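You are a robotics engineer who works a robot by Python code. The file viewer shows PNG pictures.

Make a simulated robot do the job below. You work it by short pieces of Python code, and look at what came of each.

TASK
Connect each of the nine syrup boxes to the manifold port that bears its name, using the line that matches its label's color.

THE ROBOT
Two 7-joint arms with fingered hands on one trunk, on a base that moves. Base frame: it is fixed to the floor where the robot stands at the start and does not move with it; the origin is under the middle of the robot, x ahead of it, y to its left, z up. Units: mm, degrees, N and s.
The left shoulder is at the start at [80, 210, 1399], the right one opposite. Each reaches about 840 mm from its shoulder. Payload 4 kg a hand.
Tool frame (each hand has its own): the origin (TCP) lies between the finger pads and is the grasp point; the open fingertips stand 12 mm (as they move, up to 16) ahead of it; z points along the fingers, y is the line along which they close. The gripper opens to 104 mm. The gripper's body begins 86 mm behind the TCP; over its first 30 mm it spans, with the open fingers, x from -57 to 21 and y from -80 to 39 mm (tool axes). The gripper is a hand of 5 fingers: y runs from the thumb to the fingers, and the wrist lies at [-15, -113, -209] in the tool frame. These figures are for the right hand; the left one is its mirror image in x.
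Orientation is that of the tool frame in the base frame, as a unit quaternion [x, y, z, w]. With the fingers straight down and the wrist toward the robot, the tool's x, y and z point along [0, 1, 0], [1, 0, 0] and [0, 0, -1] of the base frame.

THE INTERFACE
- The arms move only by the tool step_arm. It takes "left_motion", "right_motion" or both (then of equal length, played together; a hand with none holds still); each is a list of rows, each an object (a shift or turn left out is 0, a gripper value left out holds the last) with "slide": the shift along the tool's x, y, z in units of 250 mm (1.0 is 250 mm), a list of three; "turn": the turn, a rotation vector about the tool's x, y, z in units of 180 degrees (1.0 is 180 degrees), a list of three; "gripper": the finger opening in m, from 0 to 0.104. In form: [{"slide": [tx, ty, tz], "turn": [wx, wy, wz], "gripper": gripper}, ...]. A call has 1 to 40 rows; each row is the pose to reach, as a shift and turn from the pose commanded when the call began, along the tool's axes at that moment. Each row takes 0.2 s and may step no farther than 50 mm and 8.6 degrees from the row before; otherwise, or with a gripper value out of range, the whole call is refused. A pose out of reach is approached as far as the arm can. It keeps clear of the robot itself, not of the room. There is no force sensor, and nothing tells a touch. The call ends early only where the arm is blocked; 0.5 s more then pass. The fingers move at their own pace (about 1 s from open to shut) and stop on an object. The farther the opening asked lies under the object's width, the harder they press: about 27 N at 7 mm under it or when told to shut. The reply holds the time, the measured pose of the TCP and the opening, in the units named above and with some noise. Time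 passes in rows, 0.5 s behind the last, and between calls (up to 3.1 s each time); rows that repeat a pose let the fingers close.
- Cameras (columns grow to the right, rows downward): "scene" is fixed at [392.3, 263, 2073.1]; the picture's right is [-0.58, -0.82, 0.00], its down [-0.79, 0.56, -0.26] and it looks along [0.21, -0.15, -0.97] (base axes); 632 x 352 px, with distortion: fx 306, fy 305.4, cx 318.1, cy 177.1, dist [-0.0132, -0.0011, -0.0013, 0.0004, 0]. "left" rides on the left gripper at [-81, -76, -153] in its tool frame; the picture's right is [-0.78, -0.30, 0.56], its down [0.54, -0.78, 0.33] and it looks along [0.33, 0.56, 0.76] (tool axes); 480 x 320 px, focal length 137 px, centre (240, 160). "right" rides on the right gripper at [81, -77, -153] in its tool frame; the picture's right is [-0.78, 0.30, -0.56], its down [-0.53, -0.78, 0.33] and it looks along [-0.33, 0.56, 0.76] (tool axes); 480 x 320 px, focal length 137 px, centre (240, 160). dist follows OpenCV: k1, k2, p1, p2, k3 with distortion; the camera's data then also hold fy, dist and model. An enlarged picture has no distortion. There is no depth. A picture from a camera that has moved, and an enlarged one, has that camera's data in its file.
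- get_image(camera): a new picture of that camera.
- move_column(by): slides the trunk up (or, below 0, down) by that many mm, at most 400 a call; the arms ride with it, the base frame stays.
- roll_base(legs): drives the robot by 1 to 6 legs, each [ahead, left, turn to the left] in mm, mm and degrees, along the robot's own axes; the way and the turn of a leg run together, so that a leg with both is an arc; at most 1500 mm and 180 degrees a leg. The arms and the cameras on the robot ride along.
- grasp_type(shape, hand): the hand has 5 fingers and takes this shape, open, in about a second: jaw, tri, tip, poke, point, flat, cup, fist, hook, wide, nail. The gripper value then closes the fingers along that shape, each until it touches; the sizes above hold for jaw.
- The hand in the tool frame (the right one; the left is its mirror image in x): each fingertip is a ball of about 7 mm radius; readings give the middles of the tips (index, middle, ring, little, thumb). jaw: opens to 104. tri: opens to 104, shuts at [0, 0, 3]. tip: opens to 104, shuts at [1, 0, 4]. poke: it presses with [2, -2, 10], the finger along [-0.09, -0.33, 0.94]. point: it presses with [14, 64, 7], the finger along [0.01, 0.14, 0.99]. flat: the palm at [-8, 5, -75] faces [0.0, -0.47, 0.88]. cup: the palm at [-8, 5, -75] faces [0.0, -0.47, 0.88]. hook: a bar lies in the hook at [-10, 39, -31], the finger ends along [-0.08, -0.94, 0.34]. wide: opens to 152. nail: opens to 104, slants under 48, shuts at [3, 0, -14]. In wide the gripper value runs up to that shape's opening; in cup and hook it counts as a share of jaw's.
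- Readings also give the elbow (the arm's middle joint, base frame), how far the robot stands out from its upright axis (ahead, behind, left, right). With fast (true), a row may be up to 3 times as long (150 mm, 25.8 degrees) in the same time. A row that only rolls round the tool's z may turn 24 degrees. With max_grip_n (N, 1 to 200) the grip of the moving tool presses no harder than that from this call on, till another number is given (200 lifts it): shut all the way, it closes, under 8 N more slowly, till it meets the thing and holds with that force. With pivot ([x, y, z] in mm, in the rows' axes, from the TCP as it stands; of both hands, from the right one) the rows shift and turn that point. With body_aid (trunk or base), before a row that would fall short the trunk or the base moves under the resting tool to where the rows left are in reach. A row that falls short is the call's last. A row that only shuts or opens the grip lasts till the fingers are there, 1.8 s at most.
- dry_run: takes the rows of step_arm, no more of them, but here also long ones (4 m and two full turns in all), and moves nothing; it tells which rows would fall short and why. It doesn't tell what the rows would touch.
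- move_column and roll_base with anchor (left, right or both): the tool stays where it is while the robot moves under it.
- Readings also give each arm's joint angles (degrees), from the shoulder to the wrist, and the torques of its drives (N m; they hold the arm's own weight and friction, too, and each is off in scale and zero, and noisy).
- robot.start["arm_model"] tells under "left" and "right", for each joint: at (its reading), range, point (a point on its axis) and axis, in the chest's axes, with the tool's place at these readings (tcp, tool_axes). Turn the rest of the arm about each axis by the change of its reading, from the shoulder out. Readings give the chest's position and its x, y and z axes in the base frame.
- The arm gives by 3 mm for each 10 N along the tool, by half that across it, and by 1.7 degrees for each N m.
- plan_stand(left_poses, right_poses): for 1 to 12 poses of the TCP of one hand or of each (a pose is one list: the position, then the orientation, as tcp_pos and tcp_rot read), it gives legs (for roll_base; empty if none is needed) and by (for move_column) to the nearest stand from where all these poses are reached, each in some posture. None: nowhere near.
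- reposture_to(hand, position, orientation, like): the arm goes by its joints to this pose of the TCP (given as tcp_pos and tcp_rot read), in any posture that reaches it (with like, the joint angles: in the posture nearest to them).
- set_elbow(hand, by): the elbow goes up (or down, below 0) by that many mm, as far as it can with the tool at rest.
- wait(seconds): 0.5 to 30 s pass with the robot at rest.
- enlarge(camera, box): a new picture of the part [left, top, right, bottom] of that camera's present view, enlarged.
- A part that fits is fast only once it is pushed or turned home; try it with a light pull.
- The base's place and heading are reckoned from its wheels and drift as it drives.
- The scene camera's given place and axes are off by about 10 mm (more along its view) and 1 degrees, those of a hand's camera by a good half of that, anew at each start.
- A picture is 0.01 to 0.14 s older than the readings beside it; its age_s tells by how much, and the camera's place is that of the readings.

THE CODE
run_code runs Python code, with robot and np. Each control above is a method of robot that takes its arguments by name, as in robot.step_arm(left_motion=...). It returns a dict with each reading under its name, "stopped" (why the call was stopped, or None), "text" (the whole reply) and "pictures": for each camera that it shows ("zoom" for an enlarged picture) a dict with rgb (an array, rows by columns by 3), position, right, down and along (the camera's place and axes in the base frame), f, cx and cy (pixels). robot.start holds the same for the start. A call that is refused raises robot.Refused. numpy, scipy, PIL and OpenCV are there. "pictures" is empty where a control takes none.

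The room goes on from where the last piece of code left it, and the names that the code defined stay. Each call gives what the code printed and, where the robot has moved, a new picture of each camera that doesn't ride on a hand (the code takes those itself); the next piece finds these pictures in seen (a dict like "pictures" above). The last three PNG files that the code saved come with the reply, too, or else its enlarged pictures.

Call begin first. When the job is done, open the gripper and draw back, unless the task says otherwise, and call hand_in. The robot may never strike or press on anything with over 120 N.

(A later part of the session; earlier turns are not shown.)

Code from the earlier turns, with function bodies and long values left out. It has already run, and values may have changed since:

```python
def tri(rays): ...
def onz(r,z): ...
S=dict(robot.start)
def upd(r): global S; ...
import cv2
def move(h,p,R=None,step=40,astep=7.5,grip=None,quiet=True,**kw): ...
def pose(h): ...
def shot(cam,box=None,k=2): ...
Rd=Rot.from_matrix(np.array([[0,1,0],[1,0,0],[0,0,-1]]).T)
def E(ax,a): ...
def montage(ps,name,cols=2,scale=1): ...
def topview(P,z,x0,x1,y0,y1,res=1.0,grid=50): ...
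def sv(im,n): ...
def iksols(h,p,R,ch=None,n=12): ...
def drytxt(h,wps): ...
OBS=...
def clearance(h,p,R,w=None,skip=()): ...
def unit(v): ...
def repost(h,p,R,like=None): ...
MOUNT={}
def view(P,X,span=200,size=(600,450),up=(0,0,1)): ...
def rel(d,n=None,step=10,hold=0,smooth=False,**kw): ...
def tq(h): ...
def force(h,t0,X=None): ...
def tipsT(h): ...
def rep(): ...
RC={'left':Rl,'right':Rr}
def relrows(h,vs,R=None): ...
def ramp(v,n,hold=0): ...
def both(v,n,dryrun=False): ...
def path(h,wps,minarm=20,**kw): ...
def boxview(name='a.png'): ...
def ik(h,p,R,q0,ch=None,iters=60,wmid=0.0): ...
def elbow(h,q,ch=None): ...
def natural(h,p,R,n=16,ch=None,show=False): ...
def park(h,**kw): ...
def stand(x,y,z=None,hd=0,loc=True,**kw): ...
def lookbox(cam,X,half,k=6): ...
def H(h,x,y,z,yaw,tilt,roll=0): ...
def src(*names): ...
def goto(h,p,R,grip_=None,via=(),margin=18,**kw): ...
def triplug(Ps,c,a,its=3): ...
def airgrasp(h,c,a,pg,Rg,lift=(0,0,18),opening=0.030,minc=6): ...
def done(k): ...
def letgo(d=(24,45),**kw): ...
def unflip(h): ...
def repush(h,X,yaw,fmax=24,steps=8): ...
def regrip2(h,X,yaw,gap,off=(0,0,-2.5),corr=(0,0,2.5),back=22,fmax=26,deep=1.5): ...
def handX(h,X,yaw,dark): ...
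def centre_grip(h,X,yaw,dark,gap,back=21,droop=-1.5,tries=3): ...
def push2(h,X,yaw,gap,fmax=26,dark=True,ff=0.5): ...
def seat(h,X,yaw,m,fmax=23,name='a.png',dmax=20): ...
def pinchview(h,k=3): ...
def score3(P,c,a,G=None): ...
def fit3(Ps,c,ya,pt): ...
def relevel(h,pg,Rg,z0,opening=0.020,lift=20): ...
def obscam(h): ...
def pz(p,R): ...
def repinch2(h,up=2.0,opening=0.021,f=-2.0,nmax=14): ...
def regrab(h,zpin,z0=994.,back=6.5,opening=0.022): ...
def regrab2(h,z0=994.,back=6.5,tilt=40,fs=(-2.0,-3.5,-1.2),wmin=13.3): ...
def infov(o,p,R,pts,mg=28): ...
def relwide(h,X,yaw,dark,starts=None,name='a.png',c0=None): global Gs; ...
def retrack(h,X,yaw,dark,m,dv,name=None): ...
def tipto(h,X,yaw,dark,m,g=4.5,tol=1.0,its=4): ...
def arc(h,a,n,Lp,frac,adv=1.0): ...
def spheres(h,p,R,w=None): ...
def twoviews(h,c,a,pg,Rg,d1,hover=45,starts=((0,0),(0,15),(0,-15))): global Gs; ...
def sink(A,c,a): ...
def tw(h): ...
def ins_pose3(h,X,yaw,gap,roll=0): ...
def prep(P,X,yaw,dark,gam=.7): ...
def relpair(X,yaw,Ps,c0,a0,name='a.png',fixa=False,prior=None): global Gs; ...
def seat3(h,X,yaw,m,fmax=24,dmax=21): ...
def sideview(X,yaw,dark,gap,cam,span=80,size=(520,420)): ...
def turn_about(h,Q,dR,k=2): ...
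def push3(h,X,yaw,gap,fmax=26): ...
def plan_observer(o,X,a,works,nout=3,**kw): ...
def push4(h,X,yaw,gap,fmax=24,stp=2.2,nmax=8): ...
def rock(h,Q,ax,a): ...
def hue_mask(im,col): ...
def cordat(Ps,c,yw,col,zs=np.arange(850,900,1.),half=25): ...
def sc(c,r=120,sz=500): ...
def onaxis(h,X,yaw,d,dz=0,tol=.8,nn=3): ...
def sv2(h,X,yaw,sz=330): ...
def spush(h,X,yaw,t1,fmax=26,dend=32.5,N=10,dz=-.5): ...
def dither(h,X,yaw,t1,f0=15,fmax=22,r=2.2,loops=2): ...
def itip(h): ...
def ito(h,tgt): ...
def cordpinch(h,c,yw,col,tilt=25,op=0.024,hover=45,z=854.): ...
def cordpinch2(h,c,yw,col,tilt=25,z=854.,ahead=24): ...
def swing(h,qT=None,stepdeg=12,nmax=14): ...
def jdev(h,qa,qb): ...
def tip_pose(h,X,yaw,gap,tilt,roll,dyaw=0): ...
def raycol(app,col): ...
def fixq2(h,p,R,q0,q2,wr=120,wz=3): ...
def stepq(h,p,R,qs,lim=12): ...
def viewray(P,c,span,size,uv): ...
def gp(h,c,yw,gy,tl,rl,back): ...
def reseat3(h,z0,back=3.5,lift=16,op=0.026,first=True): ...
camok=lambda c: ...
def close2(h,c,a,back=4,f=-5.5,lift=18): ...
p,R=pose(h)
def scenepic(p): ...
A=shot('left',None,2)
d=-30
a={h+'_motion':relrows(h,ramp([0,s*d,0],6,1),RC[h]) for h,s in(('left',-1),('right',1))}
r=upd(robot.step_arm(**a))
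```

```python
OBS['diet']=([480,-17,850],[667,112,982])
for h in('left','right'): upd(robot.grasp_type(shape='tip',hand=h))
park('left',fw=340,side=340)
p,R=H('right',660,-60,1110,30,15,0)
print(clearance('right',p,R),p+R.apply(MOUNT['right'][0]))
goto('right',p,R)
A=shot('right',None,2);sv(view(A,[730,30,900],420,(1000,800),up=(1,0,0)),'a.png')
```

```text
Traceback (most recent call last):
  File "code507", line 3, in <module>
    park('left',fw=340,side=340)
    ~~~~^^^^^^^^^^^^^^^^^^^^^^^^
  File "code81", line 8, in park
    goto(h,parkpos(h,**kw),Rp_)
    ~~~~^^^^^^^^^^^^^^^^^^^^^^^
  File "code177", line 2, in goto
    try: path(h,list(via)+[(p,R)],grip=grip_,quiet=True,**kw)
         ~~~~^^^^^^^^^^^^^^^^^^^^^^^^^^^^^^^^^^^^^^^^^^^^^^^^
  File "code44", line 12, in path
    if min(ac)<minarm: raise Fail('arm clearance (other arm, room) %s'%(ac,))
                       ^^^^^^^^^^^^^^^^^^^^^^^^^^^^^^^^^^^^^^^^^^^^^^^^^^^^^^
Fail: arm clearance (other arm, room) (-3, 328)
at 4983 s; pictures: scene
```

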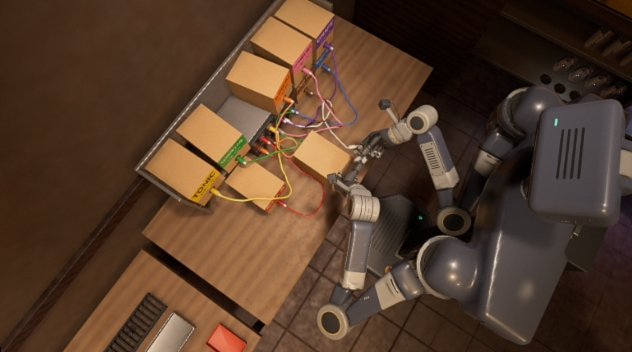

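```python
print(tipsT('left').round(),tipsT('right').round())
rel({'left':[0,90,10],'right':[0,-90,10]},step=20)
park('left',fw=340,side=340)
p,R=H('right',660,-60,1110,30,15,0)
print(clearance('right',p,R),p+R.apply(MOUNT['right'][0]))
goto('right',p,R)
A=shot('right',None,2);sv(view(A,[730,30,900],420,(1000,800),up=(1,0,0)),'a.png')
```

```text
[[ 473.   93. 1083.]
 [ 430.  107. 1150.]
 [ 413.  112. 1149.]
 [ 402.  118. 1149.]
 [ 423.   38. 1179.]] [[ 469.    2. 1078.]
 [ 429.   -7. 1145.]
 [ 412.  -11. 1144.]
 [ 398.  -16. 1143.]
 [ 442.   56. 1171.]]
left at [ 412.5  357.4 1253.9] J [84, 28, -15, 135, 77, -103, -17] elbow [ 157.  350. 1089.]
(np.float64(96.7), 'orgp', 0) [ 654.6   25.8 1278.6]
  (reposture: right hand would fall short: row 1 (row 1: joint 1, 2 at its end (1 is at the shoulder); s )
right at [ 661.8  -59.1 1111.4] J [-22, 44, -7, 78, -32, -103, 80] elbow [ 332. -120. 1131.]
right at [ 659.9  -61.  1110.3] J [13, 78, -86, 78, 39, -100, 126] elbow [ 428. -276. 1299.]
at 4998 s; pictures: scene, a.png
```

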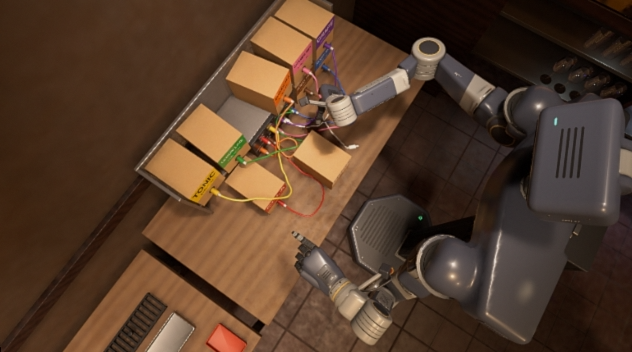

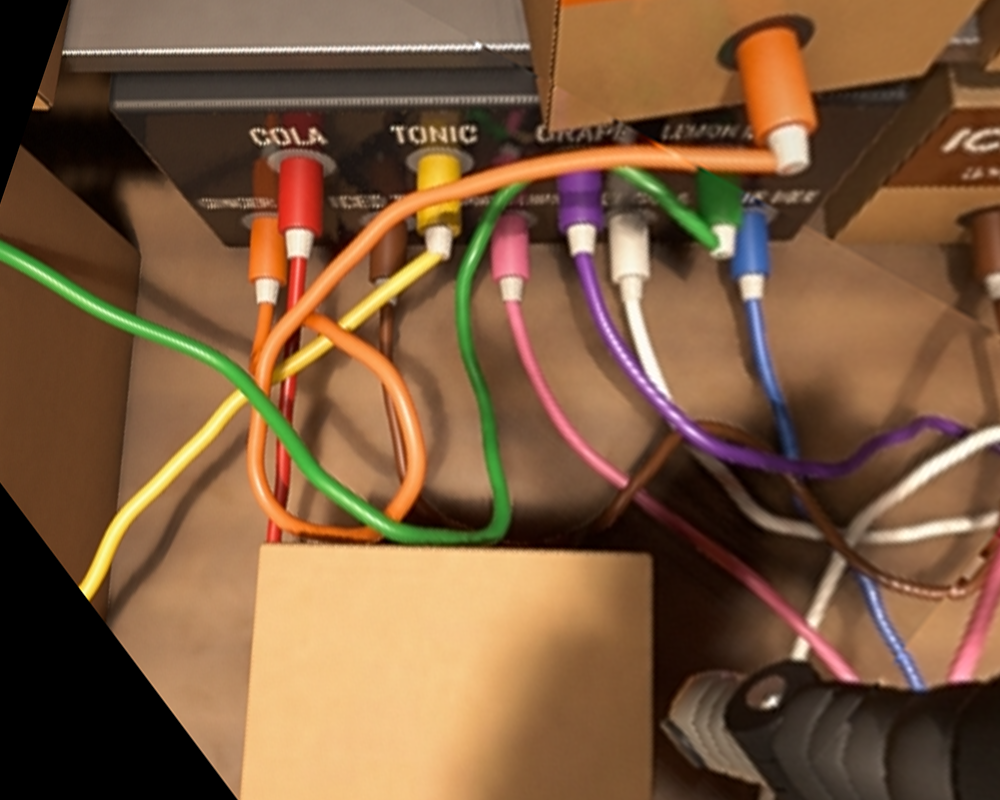

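```python
A1=A
p,R=H('right',650,-170,1075,75,45,0)
print(clearance('right',p,R),p+R.apply(MOUNT['right'][0]),drytxt('right',[(p,R)]))
goto('right',p,R)
A2=shot('right',None,3);sv(view(A2,[720,30,930],360,(1000,800)),'a.png');print(A2.pos,A1.pos)
```

```text
(np.float64(57.0), 'pinkp', 0) [ 562.4 -199.5 1240.2] every row is in reach
[ 558.8 -198.  1242.3] [ 653.8   27.3 1281.6]
at 5000 s; pictures: scene, a.png
```

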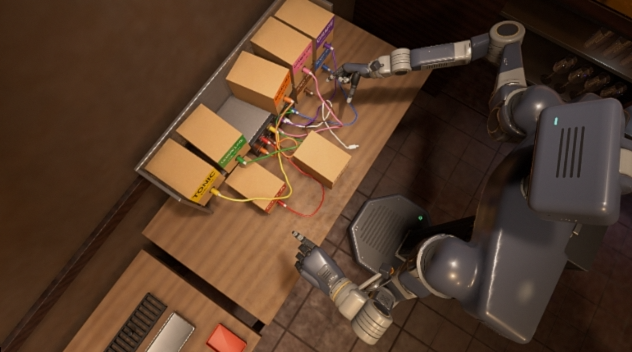

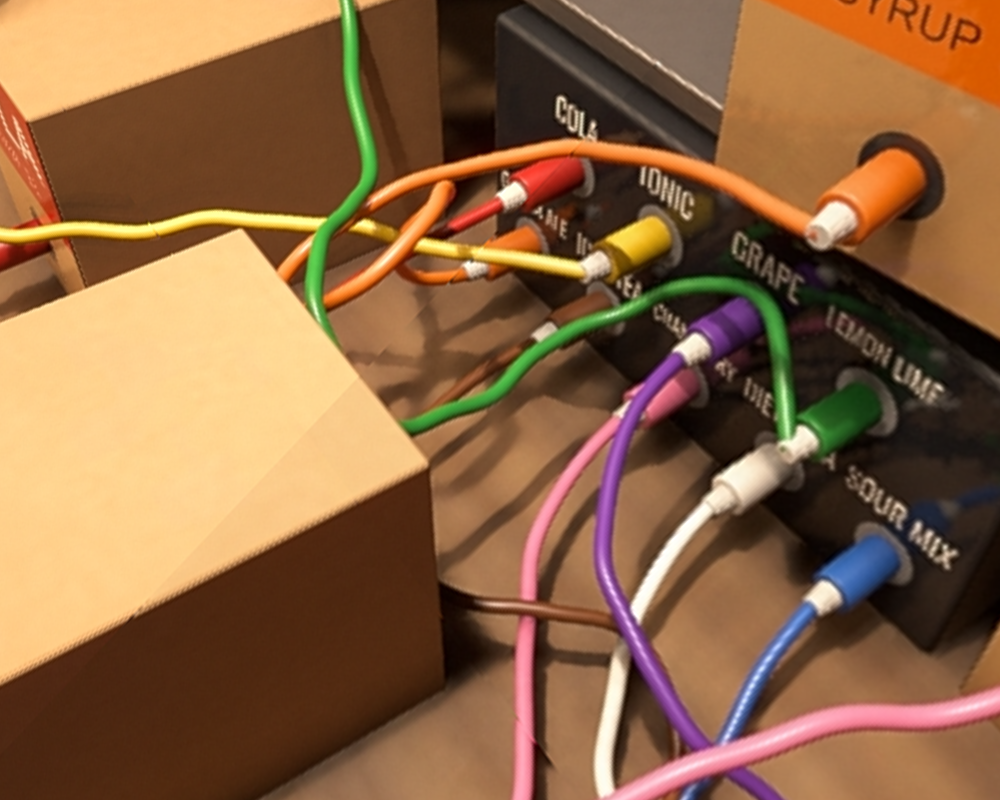

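```python
def vray(P,X,span,size,up,uv):
    X=np.array(X,float);z=unit(X-P.pos);xr=unit(np.cross(z,up));yd=np.cross(z,xr);res=span/size[0]
    q=X+xr*(uv[0]-size[0]/2)*res+yd*(uv[1]-size[1]/2)*res;return P.pos,unit(q-P.pos)
V1=(A1,[730,30,900],420,(1000,800),(1,0,0));V2=(A2,[720,30,930],360,(1000,800),(0,0,1))
def dens(pl,n=25):
    pl=np.array(pl,float);return np.concatenate([np.linspace(a,b,n) for a,b in zip(pl[:-1],pl[1:])])
def curve3(Va,pa,Vb,pb):
    rb=[vray(*Vb,u) for u in dens(pb)]
    for u in pa:
        ra=vray(*Va,u);res=[tri([ra,r]) for r in rb];k=int(np.argmin([e.max() for X,e in res]));print('  ',u,res[k][0].round(),res[k][1].max().round(1))
print('green right leg');curve3(V1,[(520,188),(480,235),(462,300),(480,380),(490,450),(505,510)],V2,[(720,285),(680,288),(620,312),(545,345),(500,390),(450,412),(405,428)])
print('green left leg');curve3(V1,[(20,255),(120,320),(220,360),(270,420),(320,480),(380,525)],V2,[(348,0),(352,90),(370,160),(358,205),(322,240),(314,300),(335,345)])
print('orange upper');curve3(V1,[(700,155),(500,175),(400,212),(330,280),(272,345),(256,440),(265,495)],V2,[(810,225),(700,172),(570,147),(480,163),(400,187),(345,225),(300,252),(283,278)])
print('orange lower');curve3(V1,[(320,325),(380,365),(412,430),(412,490)],V2,[(448,188),(430,220),(385,268),(330,298)])
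print('yellow');curve3(V1,[(430,262),(340,335),(240,400),(130,515),(90,590)],V2,[(585,268),(440,250),(340,225),(210,218),(130,230),(0,235)])
print('brown');curve3(V1,[(388,330),(395,420),(405,480)],V2,[(530,345),(480,375),(440,405)])
curve3(V1,[(610,515),(640,475),(675,440)],V2,[(440,590),(480,604),(560,610),(615,622)])
print('box corners',tri([vray(*V1,(262,545)),vray(*V2,(245,230))]),tri([vray(*V1,(652,554)),vray(*V2,(428,465))]))
```

```text
green right leg
   (520, 188) [804.  22. 946.] 0.0
   (480, 235) [791.  38. 932.] 0.1
   (462, 300) [765.  45. 926.] 0.2
   (480, 380) [732.  38. 929.] 0.0
   (490, 450) [704.  34. 932.] 0.1
   (505, 510) [681.  28. 944.] 0.1
green left leg
   (20, 255) [ 754.  180. 1007.] 1.0
   (120, 320) [ 735.  148. 1003.] 0.1
   (220, 360) [ 714.  105. 1038.] 0.0
   (270, 420) [709. 108. 971.] 0.1
   (320, 480) [687.  88. 982.] 0.1
   (380, 525) [674.  70. 968.] 0.0
orange upper
   (700, 155) [ 778.  -30. 1029.] 0.0
   (500, 175) [ 781.   29. 1009.] 0.1
   (400, 212) [772.  62. 999.] 0.0
   (330, 280) [754.  86. 986.] 0.2
   (272, 345) [736. 109. 971.] 0.1
   (256, 440) [704. 116. 957.] 0.1
   (265, 495) [685. 113. 955.] 0.0
orange lower
   (320, 325) [740.  91. 977.] 0.4
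   (380, 365) [722.  67. 995.] 0.0
   (412, 430) [702.  57. 992.] 0.2
   (412, 490) [684.  57. 986.] 0.0
yellow
   (430, 262) [775.  56. 946.] 0.4
   (340, 335) [746.  90. 944.] 0.4
   (240, 400) [722. 127. 941.] 0.4
   (130, 515) [679. 165. 943.] 0.3
   (90, 590) [652. 177. 943.] 0.1
brown
   (388, 330) [764.  80. 886.] 0.0
   (395, 420) [724.  76. 885.] 0.2
   (405, 480) [704.  64. 904.] 9.5
   (610, 515) [683. -16. 888.] 0.0
   (640, 475) [700. -30. 887.] 0.2
   (675, 440) [715. -45. 885.] 0.0
box corners (array([666.2, 105.3, 983.5]), array([0.1, 0.1])) (array([662.3, -18.2, 984. ]), array([1.2, 1.2]))
at 5000 s; pictures: none, as the robot has not moved
```

```python
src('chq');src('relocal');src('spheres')
Rf=E('y',-40)*Rd
for cy in (20,-80,-150):
  for cz in (1364,1300):
    ch=(np.array([68,cy,cz]),0)
    for x in (430,550):
        try:
            print(cy,cz,x);natural('left',np.array([x,30,905.]),Rf,ch=ch,show=1)
        except Exception as e: print(e);break
```

```text
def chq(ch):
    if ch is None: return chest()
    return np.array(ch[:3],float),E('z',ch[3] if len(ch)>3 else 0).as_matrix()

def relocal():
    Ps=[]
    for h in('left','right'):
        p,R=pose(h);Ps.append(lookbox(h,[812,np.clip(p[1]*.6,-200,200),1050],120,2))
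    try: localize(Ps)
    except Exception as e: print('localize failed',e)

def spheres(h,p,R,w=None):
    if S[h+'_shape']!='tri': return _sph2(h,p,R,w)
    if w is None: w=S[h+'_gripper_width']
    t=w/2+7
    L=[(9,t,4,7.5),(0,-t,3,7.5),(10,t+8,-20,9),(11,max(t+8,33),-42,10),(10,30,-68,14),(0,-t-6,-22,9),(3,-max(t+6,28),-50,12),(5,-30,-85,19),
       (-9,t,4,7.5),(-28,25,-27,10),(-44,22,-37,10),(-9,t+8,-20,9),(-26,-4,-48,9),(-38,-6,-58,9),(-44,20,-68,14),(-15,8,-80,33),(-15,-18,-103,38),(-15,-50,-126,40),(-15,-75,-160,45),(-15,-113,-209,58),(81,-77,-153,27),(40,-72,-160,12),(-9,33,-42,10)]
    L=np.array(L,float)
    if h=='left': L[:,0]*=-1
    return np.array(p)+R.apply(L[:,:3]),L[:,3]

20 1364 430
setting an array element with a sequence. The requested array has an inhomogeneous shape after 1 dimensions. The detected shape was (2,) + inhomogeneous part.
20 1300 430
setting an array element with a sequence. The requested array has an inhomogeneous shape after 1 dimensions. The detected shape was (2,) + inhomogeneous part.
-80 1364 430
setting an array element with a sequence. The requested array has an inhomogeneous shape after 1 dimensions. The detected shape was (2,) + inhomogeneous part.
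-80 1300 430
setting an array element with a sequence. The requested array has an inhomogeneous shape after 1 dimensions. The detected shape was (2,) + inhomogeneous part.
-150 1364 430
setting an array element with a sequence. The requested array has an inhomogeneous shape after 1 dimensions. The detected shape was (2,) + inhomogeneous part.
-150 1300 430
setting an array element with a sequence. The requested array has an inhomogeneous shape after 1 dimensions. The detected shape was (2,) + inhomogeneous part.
at 5000 s; pictures: none, as the robot has not moved
```

```python
print(Rd.as_matrix().round(2),Rf.as_matrix().round(2))
for cy in (20,-100):
  for cz in (1364,1300):
    for x in (440,550):
        print(cy,cz,x);natural('left',np.array([x,40,905.]),Rf,ch=(68,cy,cz),show=2)
```

```text
[[ 0.  1.  0.]
 [ 1.  0.  0.]
 [ 0.  0. -1.]] [[ 0.   0.8  0.6]
 [ 1.   0.   0. ]
 [ 0.   0.6 -0.8]]
20 1364 440
    35 49 [-33. -17. -23.  84. -96. -55. 107.] [  59.  293. 1084.]
    35 43 [  -5.  -23.  -37.   85. -110.  -44.  110.] [  16.  253. 1094.]
20 1364 550
    35 62 [-40.  -4.  -3.  75. -91. -42. 103.] [ 117.  255. 1066.]
    35 59 [ 17.  -7. -53.  76. -98. -36. 103.] [  96.  231. 1068.]
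20 1300 440
    35 45 [-25. -21. -28.  99. -92. -51.  93.] [  35.  290. 1028.]
    35 40 [  -6.  -26.  -37.   98. -100.  -42.   94.] [  -0.  256. 1039.]
20 1300 550
    35 58 [-22.  -6. -20.  89. -79. -41.  84.] [ 103.  253. 1004.]
    35 58 [-12.  -6. -28.  89. -80. -40.  84.] [  99.  249. 1004.]
-100 1364 440
    27 27 [  -8.  -34.   -9.   93. -137.  -24.  138.] [ -37.  139. 1127.]
    3 33 [-24. -33.  -4.  93.  61.  31. -53.] [ -20.  183. 1124.]
-100 1364 550
    35 50 [-47. -16.  20.  84. -98. -26. 112.] [  70.  180. 1082.]
    18 21 [  14.  -17.  -20.   84. -143.  -11.  140.] [  44.   90. 1082.]
-100 1300 440
    28 28 [-50. -38.   5. 108. -89. -44. 105.] [  16.  261. 1076.]
    28 28 [ -13.  -38.   -8.  108. -112.  -22.  113.] [ -51.  158. 1078.]
-100 1300 550
    35 48 [  5. -18. -14.  98. -73. -10.  70.] [  34.  105. 1021.]
    31 47 [ 17. -19. -23.  98. -66.  -6.  60.] [  31.   82. 1024.]
at 5000 s; pictures: none, as the robot has not moved
```

```python
Rf=E('y',-30)*Rd
upd(robot.grasp_type(shape='fist',hand='left'))
goto('left',[410,60,1080],Rf)
print(S['left_joint angles'],S['left_fingertips'])
path('left',[(np.array([420,32,980.]),Rf),(np.array([420,32,905.]),Rf)],minclear=5)
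A=shot('left',None,2);P=lookbox('scene',[520,40,900],80,4)
montage([view(A,[470,45,920],260,(600,600),up=(1,0,0)),cv2.resize(topview(P,930,370,670,-105,195,.5,20),(600,600))],'a.png',2);print(S['left_joint angles'],tipsT('left').round())
```

```text
(reposture: left hand would fall short: row 1 (row 1: the arm would meet the robot's body; short by 29 )
left at [ 410.3   60.  1080.9] J [-7, -30, -45, 128, -70, -56, 51] elbow [  -9.  263. 1107.]
[-7.4, -29.9, -44.9, 128.3, -69.5, -56.4, 51.4] [[-4.9, -5.7, -58.1], [10.2, -6.8, -58.0], [25.4, -9.2, -62.8], [37.7, -10.1, -66.5], [-21.1, 17.7, -19.9]]
left at [419.4  32.3 903. ] err [-0.6  0.3 -2. ] ang 0.3 clear (np.float64(39.8), 'diet', 8) J [-9, -24, -37, 93, -89, -45, 91] elbow [  17.  262. 1094.]
[-9.1, -24.2, -37.0, 92.6, -88.8, -45.3, 91.3] [[386.  28. 951.]
 [385.  43. 950.]
 [380.  58. 953.]
 [378.  70. 956.]
 [425.  11. 929.]]
at 5009 s; pictures: scene, a.png
```

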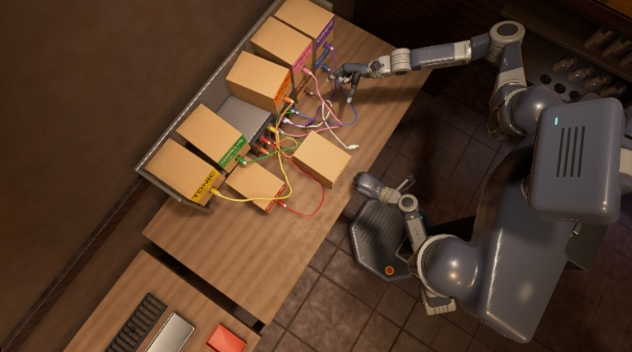

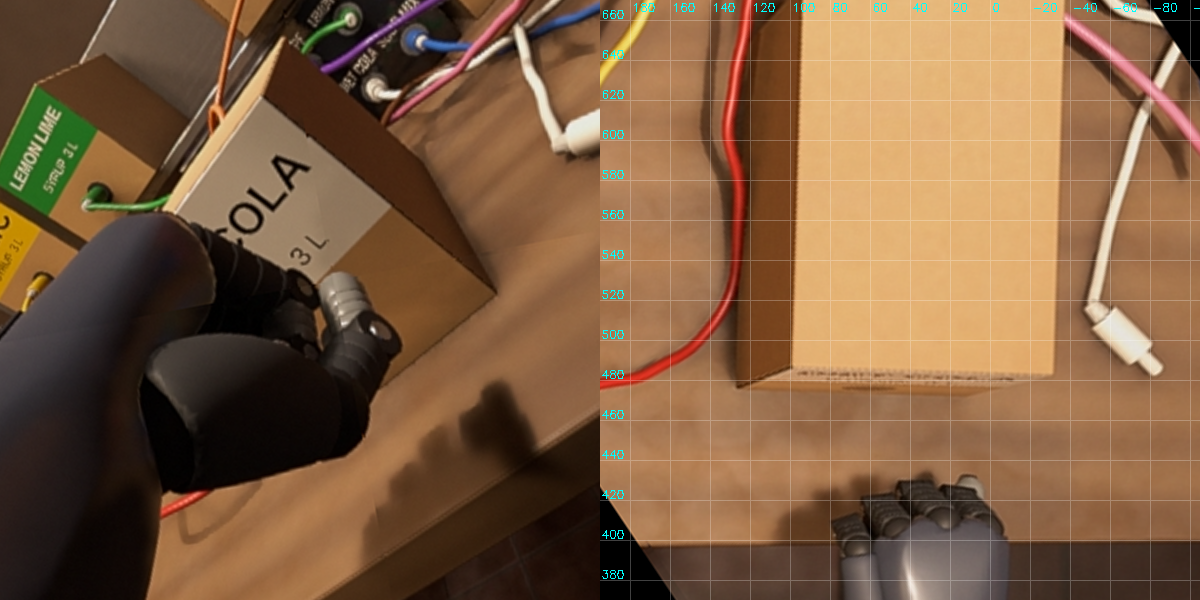

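```python
h='left'
move(h,[450,46,902],Rf,step=15)
rel({h:[6,0,0]},hold=1);t0=tq(h)
def pushbox(n,d=8,fmax=40):
    log=[]
    for i in range(n):
        rel({h:[d,0,0]},n=2,hold=1);F=force(h,t0);log.append((round(pose(h)[0][0]),F.round().astype(int).tolist()))
        if F[0]>fmax: break
    print(log)
def gapview():
    A2=lookbox('right',[720,30,930],170,3);P=lookbox('scene',[650,40,950],90,3)
    montage([view(A2,[720,30,930],360,(800,640)),cv2.resize(topview(P,984,480,800,-115,205,.5,20),(640,640))],'a.png',2)
pushbox(6);gapview()
```

```text
[(465, [1, 0, 0]), (466, [14, -1, -4]), (474, [16, 2, -3]), (484, [18, 4, -3]), (492, [16, 5, -1]), (497, [21, 3, -2])]
at 5016 s; pictures: scene, a.png
```

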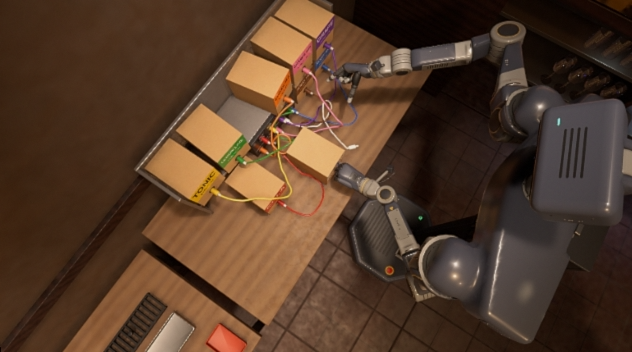

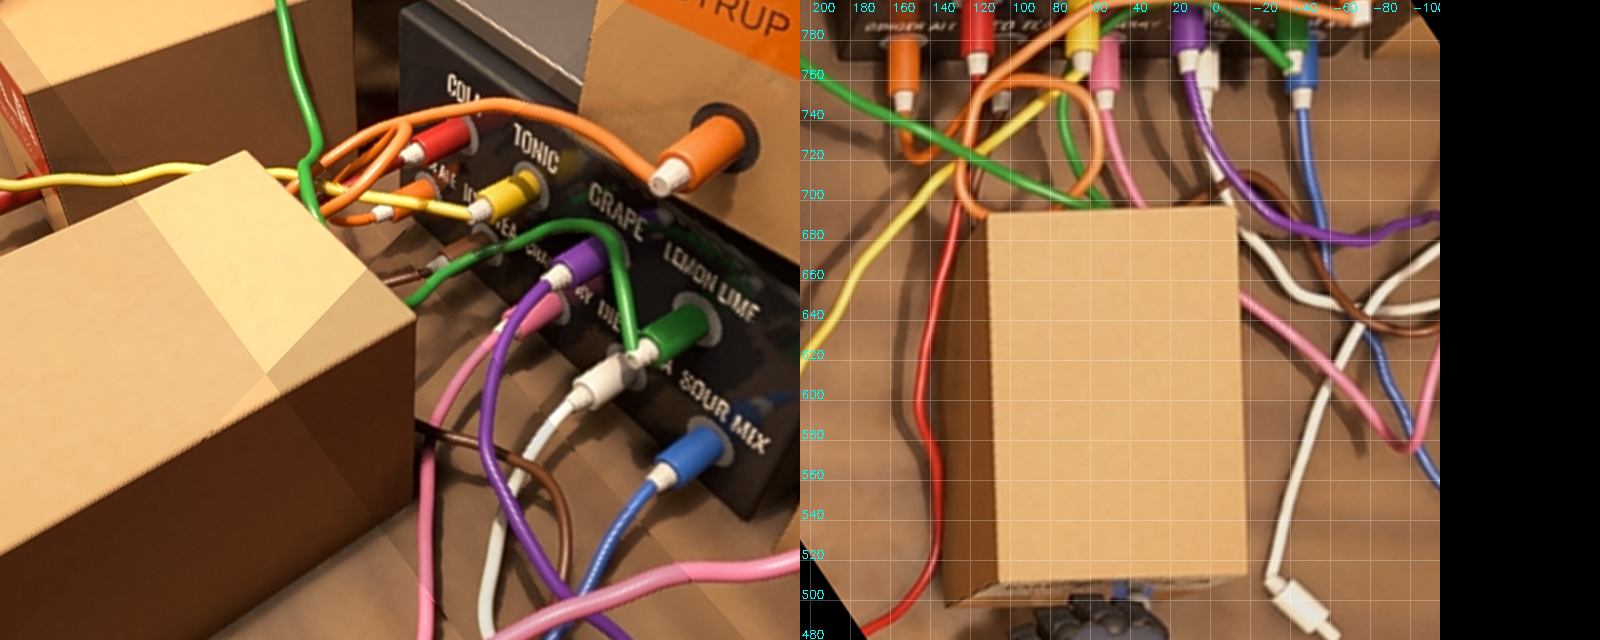

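```python
rel({h:[0,3,0]},hold=1)
pushbox(3);gapview()
```

```text
[(507, [21, 4, -3]), (513, [21, 5, -3]), (521, [23, 5, -3])]
at 5019 s; pictures: scene, a.png
```

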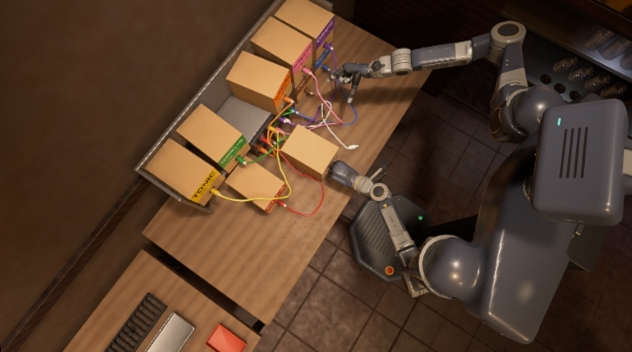

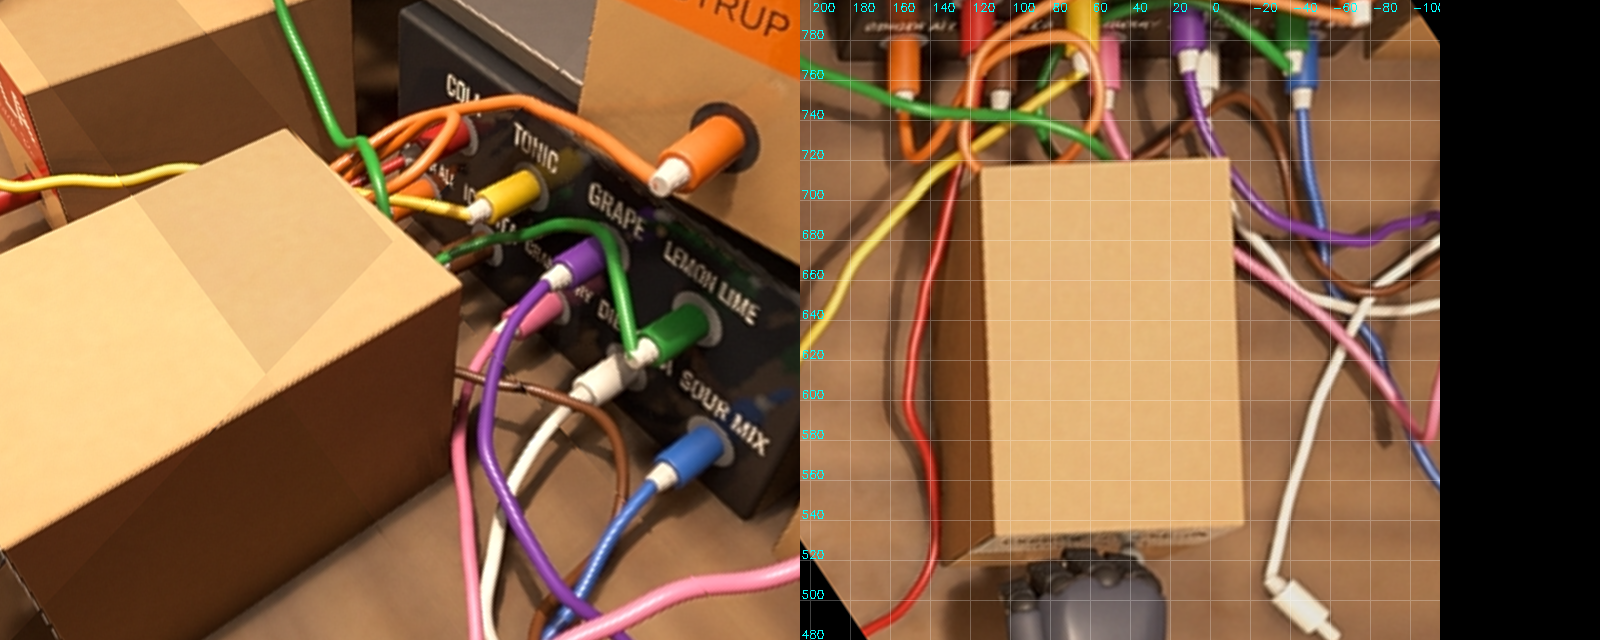

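```python
rel({h:[-10,0,0]},hold=1);rel({h:[0,10,0]},hold=1);rel({h:[10,0,0]},hold=1)
pushbox(3,6,33);gapview()
```

```text
[(527, [24, 0, -7]), (532, [25, 3, -6]), (538, [26, 4, -6])]
at 5025 s; pictures: scene, a.png
```

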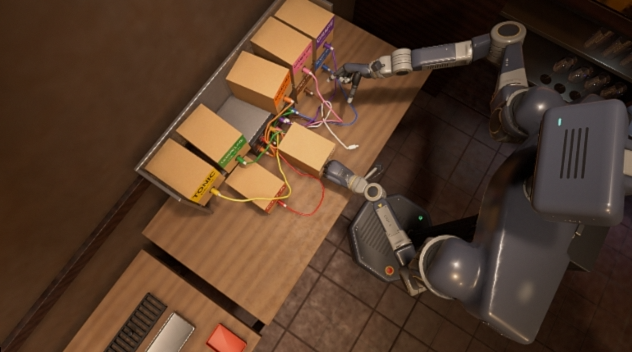

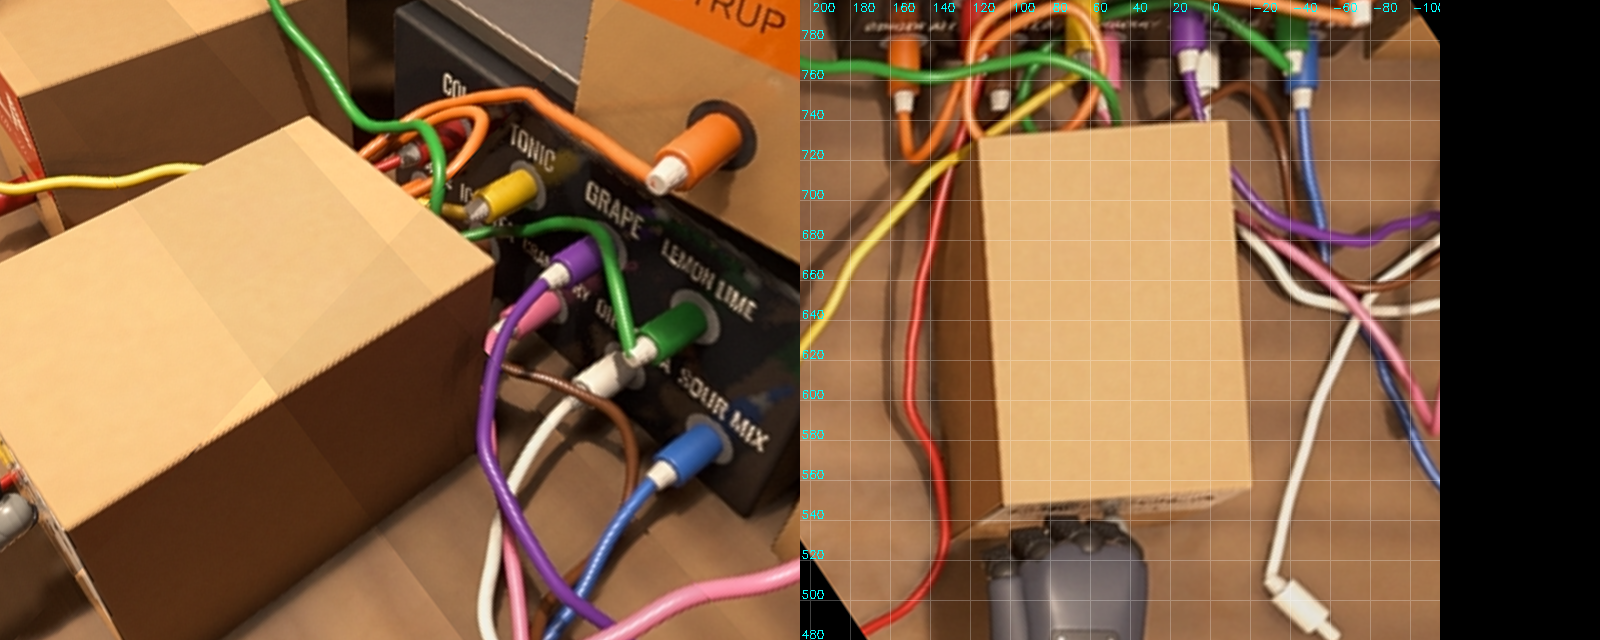

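```python
rel({h:[-16,0,0]},hold=1);rel({h:[0,22,0]},hold=1);rel({h:[12,0,0]},hold=1)
pushbox(3,6,35);gapview()
```

```text
[(541, [26, -1, -6]), (547, [29, -1, -5]), (550, [31, 0, -5])]
at 5032 s; pictures: scene, a.png
```

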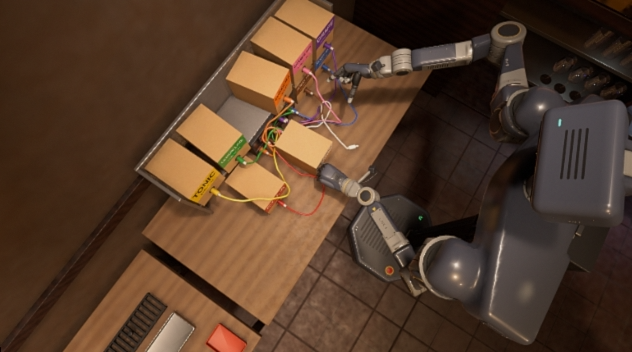

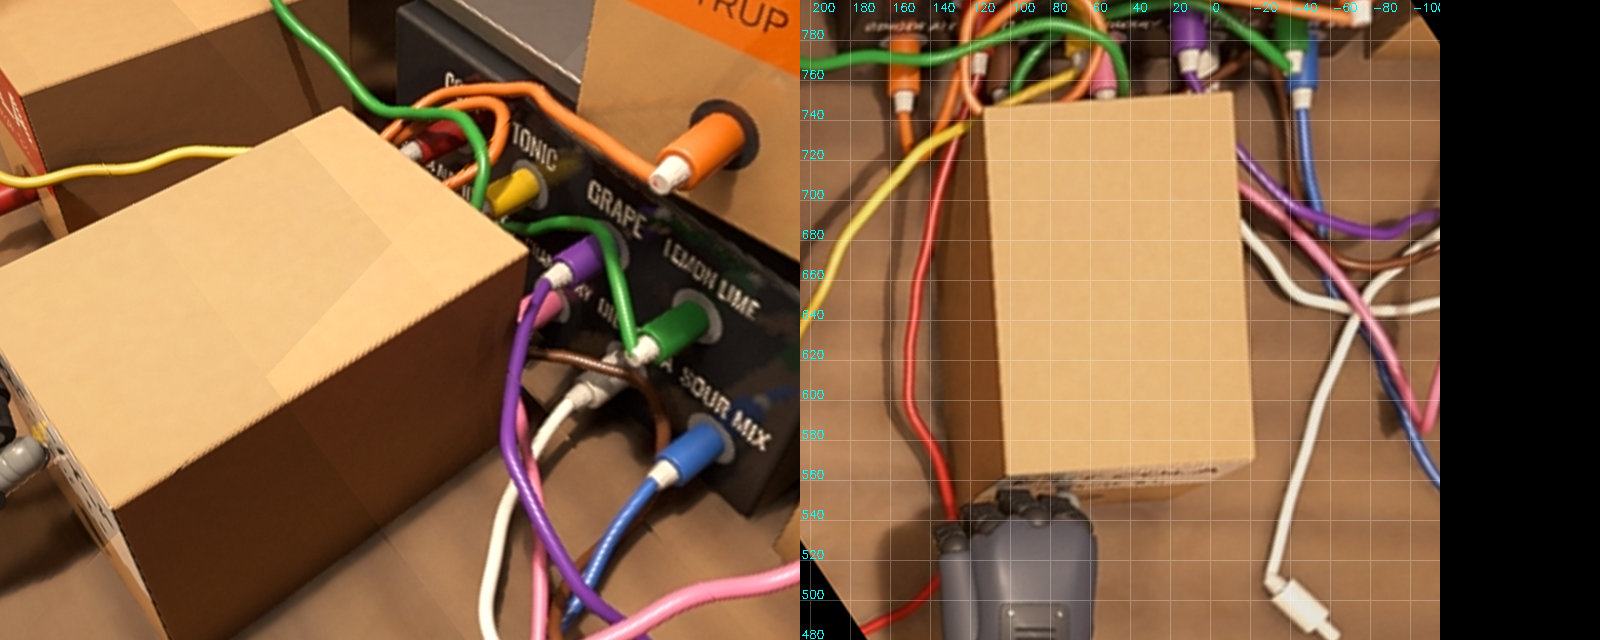

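```python
rel({h:[-45,0,0]},step=10);rel({h:[-20,20,150]},step=25)
OBS['diet']=([562,-22,850],[753,113,984])
upd(robot.grasp_type(shape='tip',hand='left'))
A2=lookbox('right',[640,-100,870],190,3);P=lookbox('scene',[620,-60,900],100,3)
montage([view(A2,[650,-110,870],380,(800,800),up=(1,0,0)),cv2.resize(topview(P,860,440,840,-280,120,.5,50),(800,800))],'a.png',2)
```

```text
at 5043 s; pictures: scene, a.png
```

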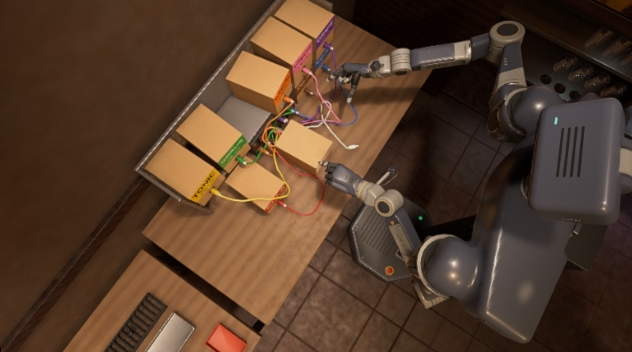

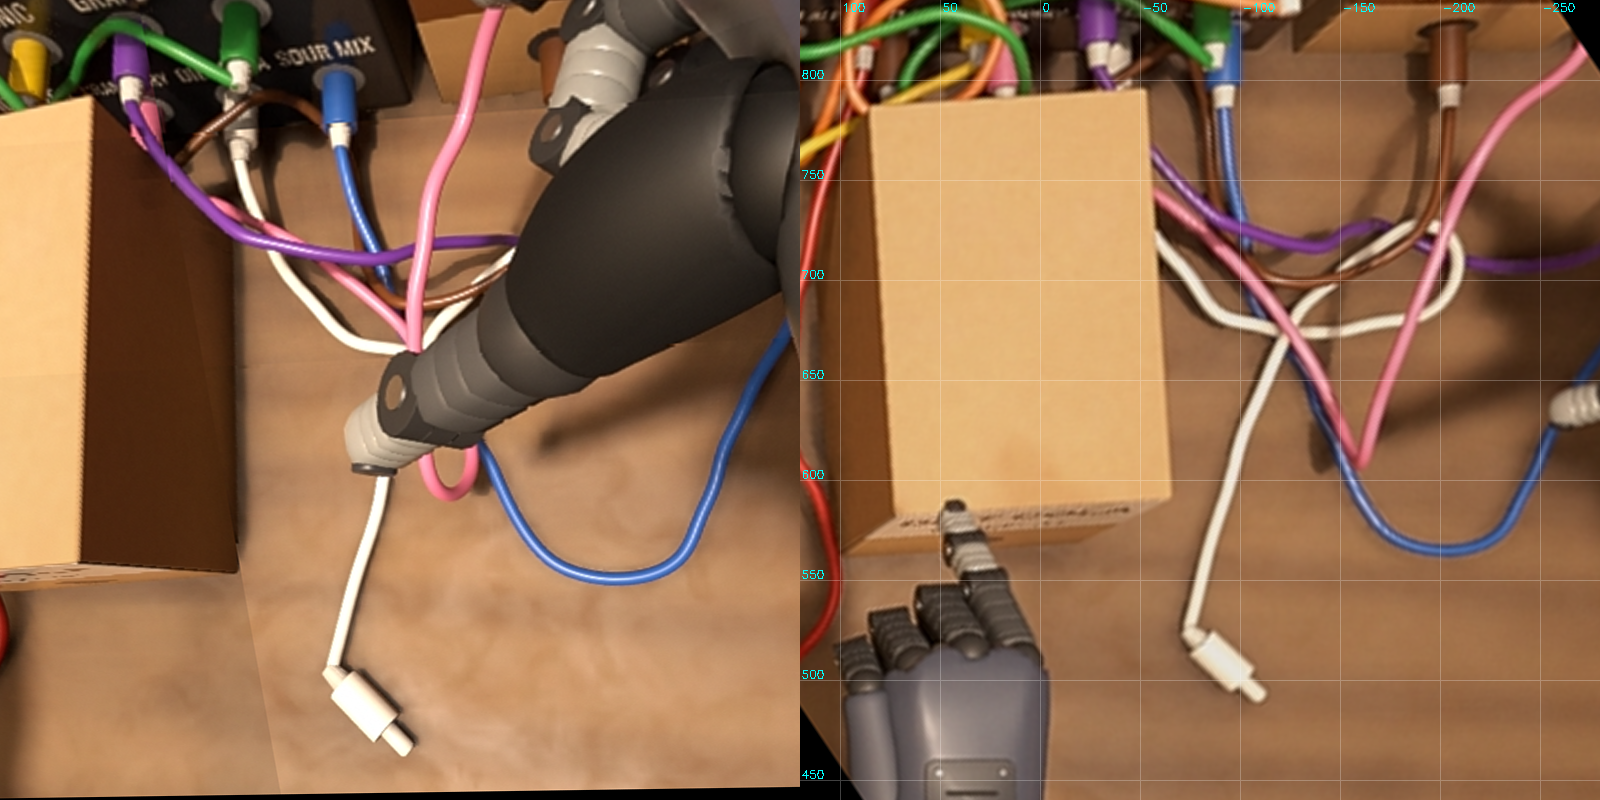

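```python
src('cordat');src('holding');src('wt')
for ch in [(110,-150,1364),(110,-230,1364),(150,-230,1364),(110,-230,1420)]:
    print(ch)
    for x,y,z,gy in[(560,-83,856,-14),(500,-40,870,-60),(480,20,930,-104),(480,-50,858,-104)]:
        natural('left',*H('left',x,y,z,gy,8),ch=ch,show=1)
P=scenepic(seen['scene'])
for uv in[(500,30),(540,80),(620,110)]:
    u=(uv[0]-318.1)/306*P.f+P.cx,(uv[1]-177.1)/305.4*P.f+P.cy
    print(uv,onz(P.ray(*u),0).round(),onz(P.ray(*u),900).round())
```

```text
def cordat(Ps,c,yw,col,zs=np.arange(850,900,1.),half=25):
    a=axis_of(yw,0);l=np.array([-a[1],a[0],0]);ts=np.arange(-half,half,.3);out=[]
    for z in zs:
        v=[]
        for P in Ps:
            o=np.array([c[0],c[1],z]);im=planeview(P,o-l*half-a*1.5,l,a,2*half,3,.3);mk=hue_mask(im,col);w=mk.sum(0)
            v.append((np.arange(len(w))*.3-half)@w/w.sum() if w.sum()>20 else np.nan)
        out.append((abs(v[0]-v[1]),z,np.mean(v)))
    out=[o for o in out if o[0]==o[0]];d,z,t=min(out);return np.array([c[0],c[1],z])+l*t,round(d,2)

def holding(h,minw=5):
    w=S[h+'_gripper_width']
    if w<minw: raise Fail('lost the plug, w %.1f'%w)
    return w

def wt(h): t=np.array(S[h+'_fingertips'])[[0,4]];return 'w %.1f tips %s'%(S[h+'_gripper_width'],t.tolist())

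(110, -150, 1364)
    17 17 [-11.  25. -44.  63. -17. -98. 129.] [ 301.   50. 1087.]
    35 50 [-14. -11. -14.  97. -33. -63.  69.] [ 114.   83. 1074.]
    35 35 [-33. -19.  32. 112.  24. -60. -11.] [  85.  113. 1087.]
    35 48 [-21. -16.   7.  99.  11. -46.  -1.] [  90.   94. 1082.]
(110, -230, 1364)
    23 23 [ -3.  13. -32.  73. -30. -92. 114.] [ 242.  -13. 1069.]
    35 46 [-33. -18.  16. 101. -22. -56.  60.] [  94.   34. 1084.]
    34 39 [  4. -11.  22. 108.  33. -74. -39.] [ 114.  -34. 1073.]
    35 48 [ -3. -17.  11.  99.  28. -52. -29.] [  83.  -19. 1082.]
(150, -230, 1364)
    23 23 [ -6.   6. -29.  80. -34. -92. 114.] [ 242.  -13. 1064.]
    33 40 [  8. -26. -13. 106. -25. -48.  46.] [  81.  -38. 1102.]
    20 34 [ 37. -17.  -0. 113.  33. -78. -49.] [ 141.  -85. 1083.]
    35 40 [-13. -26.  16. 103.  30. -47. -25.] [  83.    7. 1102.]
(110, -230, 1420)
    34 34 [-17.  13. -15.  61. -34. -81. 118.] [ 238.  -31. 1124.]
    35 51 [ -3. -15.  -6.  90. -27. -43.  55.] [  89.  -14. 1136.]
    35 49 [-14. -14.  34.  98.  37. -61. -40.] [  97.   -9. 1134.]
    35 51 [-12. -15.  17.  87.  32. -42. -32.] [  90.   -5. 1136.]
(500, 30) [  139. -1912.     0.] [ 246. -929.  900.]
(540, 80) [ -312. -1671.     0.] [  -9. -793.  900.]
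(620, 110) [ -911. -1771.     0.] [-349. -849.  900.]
at 5043 s; pictures: none, as the robot has not moved
```

```python
p,R=pose('right');goto('right',[560,-260,1180],R)
park('right',fw=340,side=300);park('left',fw=340,side=300)
stand(110,-200,1420)
h='left'
p,R=H(h,555,-86,1040,-14,8)
goto(h,p+[-30,0,60],R,grip_=0.028);goto(h,p,R)
A=lookbox(h,[550,-85,856],70,4);P=lookbox('scene',[550,-85,856],53)
montage([topview(A,855,470,650,-175,5,.3,20),topview(P,855,470,650,-175,5,.3,20)],'a.png',2);print(S['left_joint angles'])
```

```text
(reposture: left hand would fall short: row 1 (row 1: the arm would meet the robot's body; short by 18 )
left at [ 412.3  315.7 1253. ] J [70, 24, -5, 143, 71, -107, -13] elbow [ 185.  325. 1079.]
drift [0.12, 4.78, -0.24] n 283 med 0.39
chest [ 111.  -208.  1420.9] heading 0.4
  (reposture: left hand would fall short: row 1, 2 (row 1: the arm would meet the robot's body; short by )
left at [ 524.3  -85.1 1100.5] J [18, 75, -103, 102, 54, -114, 164] elbow [ 457.  113. 1346.]
left at [ 554.3  -86.  1039.7] J [98, -34, -109, 91, -69, -89, 83] elbow [ 192. -157. 1168.]
[98.2, -34.3, -109.3, 90.9, -68.8, -89.0, 82.6]
at 5083 s; pictures: scene, a.png
```

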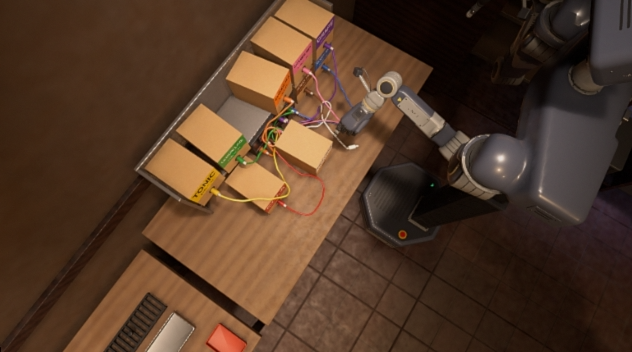

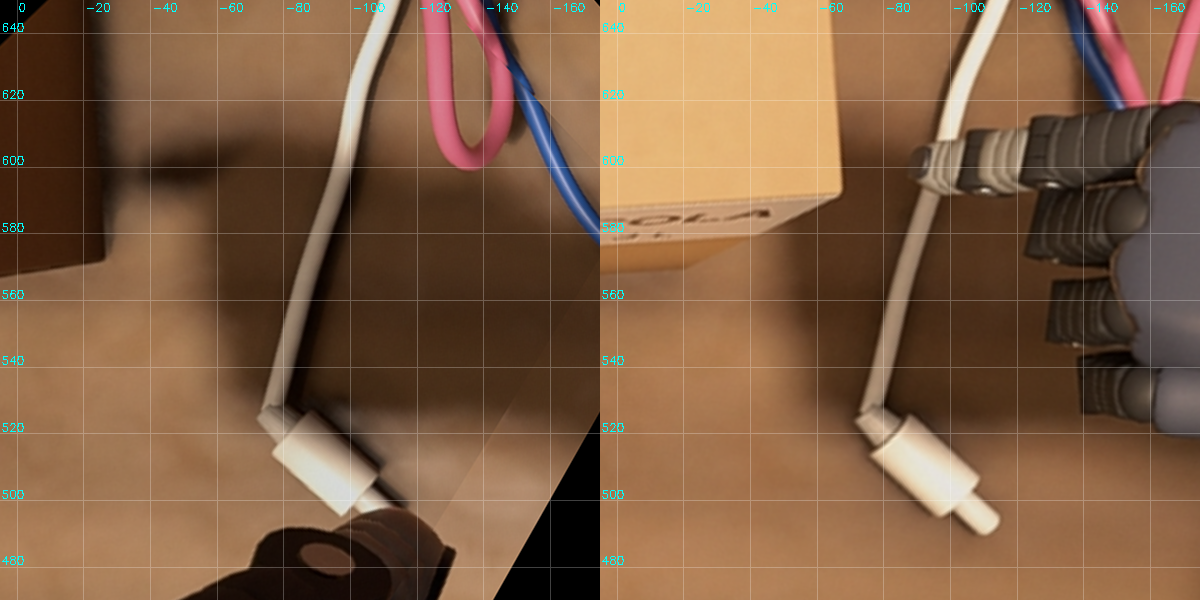

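```python
sols=iksols(h,*pose(h),n=20)
for m_,q in sols[:12]: print(round(m_),q.round(),elbow(h,q).round())
cand=[q for m_,q in sols if m_>12 and abs(q[0])<35 and q[5]<0]
swing(h,cand[0])
```

```text
9 [ -48.   19.   20.   90.  -46. -106.   94.] [ 236.  -62. 1131.]
7 [ 100.  -33. -112.   90.  -67.  -90.   83.] [ 196. -155. 1164.]
6 [  18.   64. -102.   90.   40. -109.  154.] [ 438.  106. 1293.]
4 [ 103.  -30. -117.   91.  -64.  -93.   84.] [ 201. -140. 1156.]
4 [ -27.   18.   -8.   90.  -38. -111.   99.] [ 256.  -29. 1130.]
Traceback (most recent call last):
  File "code521", line 4, in <module>
    swing(h,cand[0])
            ~~~~^^^
IndexError: list index out of range
at 5083 s; pictures: none, as the robot has not moved
```

```python
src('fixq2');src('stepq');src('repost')
for z,tl in[(1060,30),(960,15),(900,8)]:
    print(z,tl)
    for m_,q in iksols(h,*H(h,520,-100,z,-25,tl),n=12)[:4]: print('  ',round(m_),q.round(),elbow(h,q).round())
```

```text
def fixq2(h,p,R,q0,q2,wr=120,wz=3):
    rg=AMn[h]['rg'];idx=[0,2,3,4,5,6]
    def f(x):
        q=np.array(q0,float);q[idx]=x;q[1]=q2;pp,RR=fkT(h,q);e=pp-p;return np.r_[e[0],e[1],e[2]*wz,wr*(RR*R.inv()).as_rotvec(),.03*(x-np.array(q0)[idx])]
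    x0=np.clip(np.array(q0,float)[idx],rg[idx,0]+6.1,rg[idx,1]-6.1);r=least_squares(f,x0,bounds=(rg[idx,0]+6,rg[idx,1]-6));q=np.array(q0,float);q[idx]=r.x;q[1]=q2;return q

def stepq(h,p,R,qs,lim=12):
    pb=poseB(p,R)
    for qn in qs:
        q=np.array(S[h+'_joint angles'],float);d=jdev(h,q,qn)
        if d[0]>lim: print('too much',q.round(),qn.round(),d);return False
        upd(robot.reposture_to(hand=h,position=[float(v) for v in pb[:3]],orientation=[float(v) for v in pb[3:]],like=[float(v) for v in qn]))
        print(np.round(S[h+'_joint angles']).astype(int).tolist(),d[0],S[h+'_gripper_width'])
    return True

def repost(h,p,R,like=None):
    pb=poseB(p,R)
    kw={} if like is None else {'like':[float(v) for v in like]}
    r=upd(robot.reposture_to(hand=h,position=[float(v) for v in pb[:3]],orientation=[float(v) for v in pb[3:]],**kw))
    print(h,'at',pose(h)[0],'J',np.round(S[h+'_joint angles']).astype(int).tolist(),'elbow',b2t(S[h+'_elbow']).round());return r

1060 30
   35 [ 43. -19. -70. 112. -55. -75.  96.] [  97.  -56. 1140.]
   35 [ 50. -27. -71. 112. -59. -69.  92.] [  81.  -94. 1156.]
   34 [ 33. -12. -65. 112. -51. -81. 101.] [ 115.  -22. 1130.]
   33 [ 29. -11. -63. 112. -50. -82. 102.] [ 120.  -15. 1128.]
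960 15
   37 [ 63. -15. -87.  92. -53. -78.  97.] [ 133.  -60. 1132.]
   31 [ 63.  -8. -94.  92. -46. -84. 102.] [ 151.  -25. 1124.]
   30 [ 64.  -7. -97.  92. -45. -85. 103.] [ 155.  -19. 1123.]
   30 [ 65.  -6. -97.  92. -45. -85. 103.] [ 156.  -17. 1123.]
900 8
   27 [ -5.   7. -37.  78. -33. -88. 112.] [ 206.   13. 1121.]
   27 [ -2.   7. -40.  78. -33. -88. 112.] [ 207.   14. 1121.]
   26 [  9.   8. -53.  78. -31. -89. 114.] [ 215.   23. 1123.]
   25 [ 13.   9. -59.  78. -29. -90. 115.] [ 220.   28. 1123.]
at 5083 s; pictures: none, as the robot has not moved
```

```python
p,R=H(h,500,-100,1080,-25,30)
goto(h,p,R,margin=0)
q,ok=ik(h,p,R,np.array([0,-5,-30,110,-50,-80,100.]));print(q.round(),ok)
repost(h,p,R,q)
path(h,[H(h,520,-100,960,-20,15),H(h,556,-86,905,-14,8)],minclear=3)
print(S['left_joint angles'],clearance(h,*pose(h)))
A=lookbox(h,[555,-85,856],50,6)
montage([topview(A,854,500,620,-145,-25,.2,10),view(lookbox(h,[555,-85,880],120,3),[555,-85,880],260,(600,600))],'a.png',2)
```

```text
[ -5.  -7. -37. 117. -48. -92. 105.] True
left at [ 500.   -99.9 1079.8] J [-4, -8, -38, 117, -48, -92, 106] elbow [ 136.   19. 1125.]
Traceback (most recent call last):
  File "code523", line 5, in <module>
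    path(h,[H(h,520,-100,960,-20,15),H(h,556,-86,905,-14,8)],minclear=3)
    ~~~~^^^^^^^^^^^^^^^^^^^^^^^^^^^^^^^^^^^^^^^^^^^^^^^^^^^^^^^^^^^^^^^^
  File "code44", line 13, in path
    return _path(h,wps,**kw)
  File "code20", line 32, in path
    if cl[0]<minclear: raise Fail('clearance %s'%(cl,))
                       ^^^^^^^^^^^^^^^^^^^^^^^^^^^^^^^^
Fail: clearance (np.float64(-7.2), 'diet', 3)
at 5089 s; pictures: scene
```

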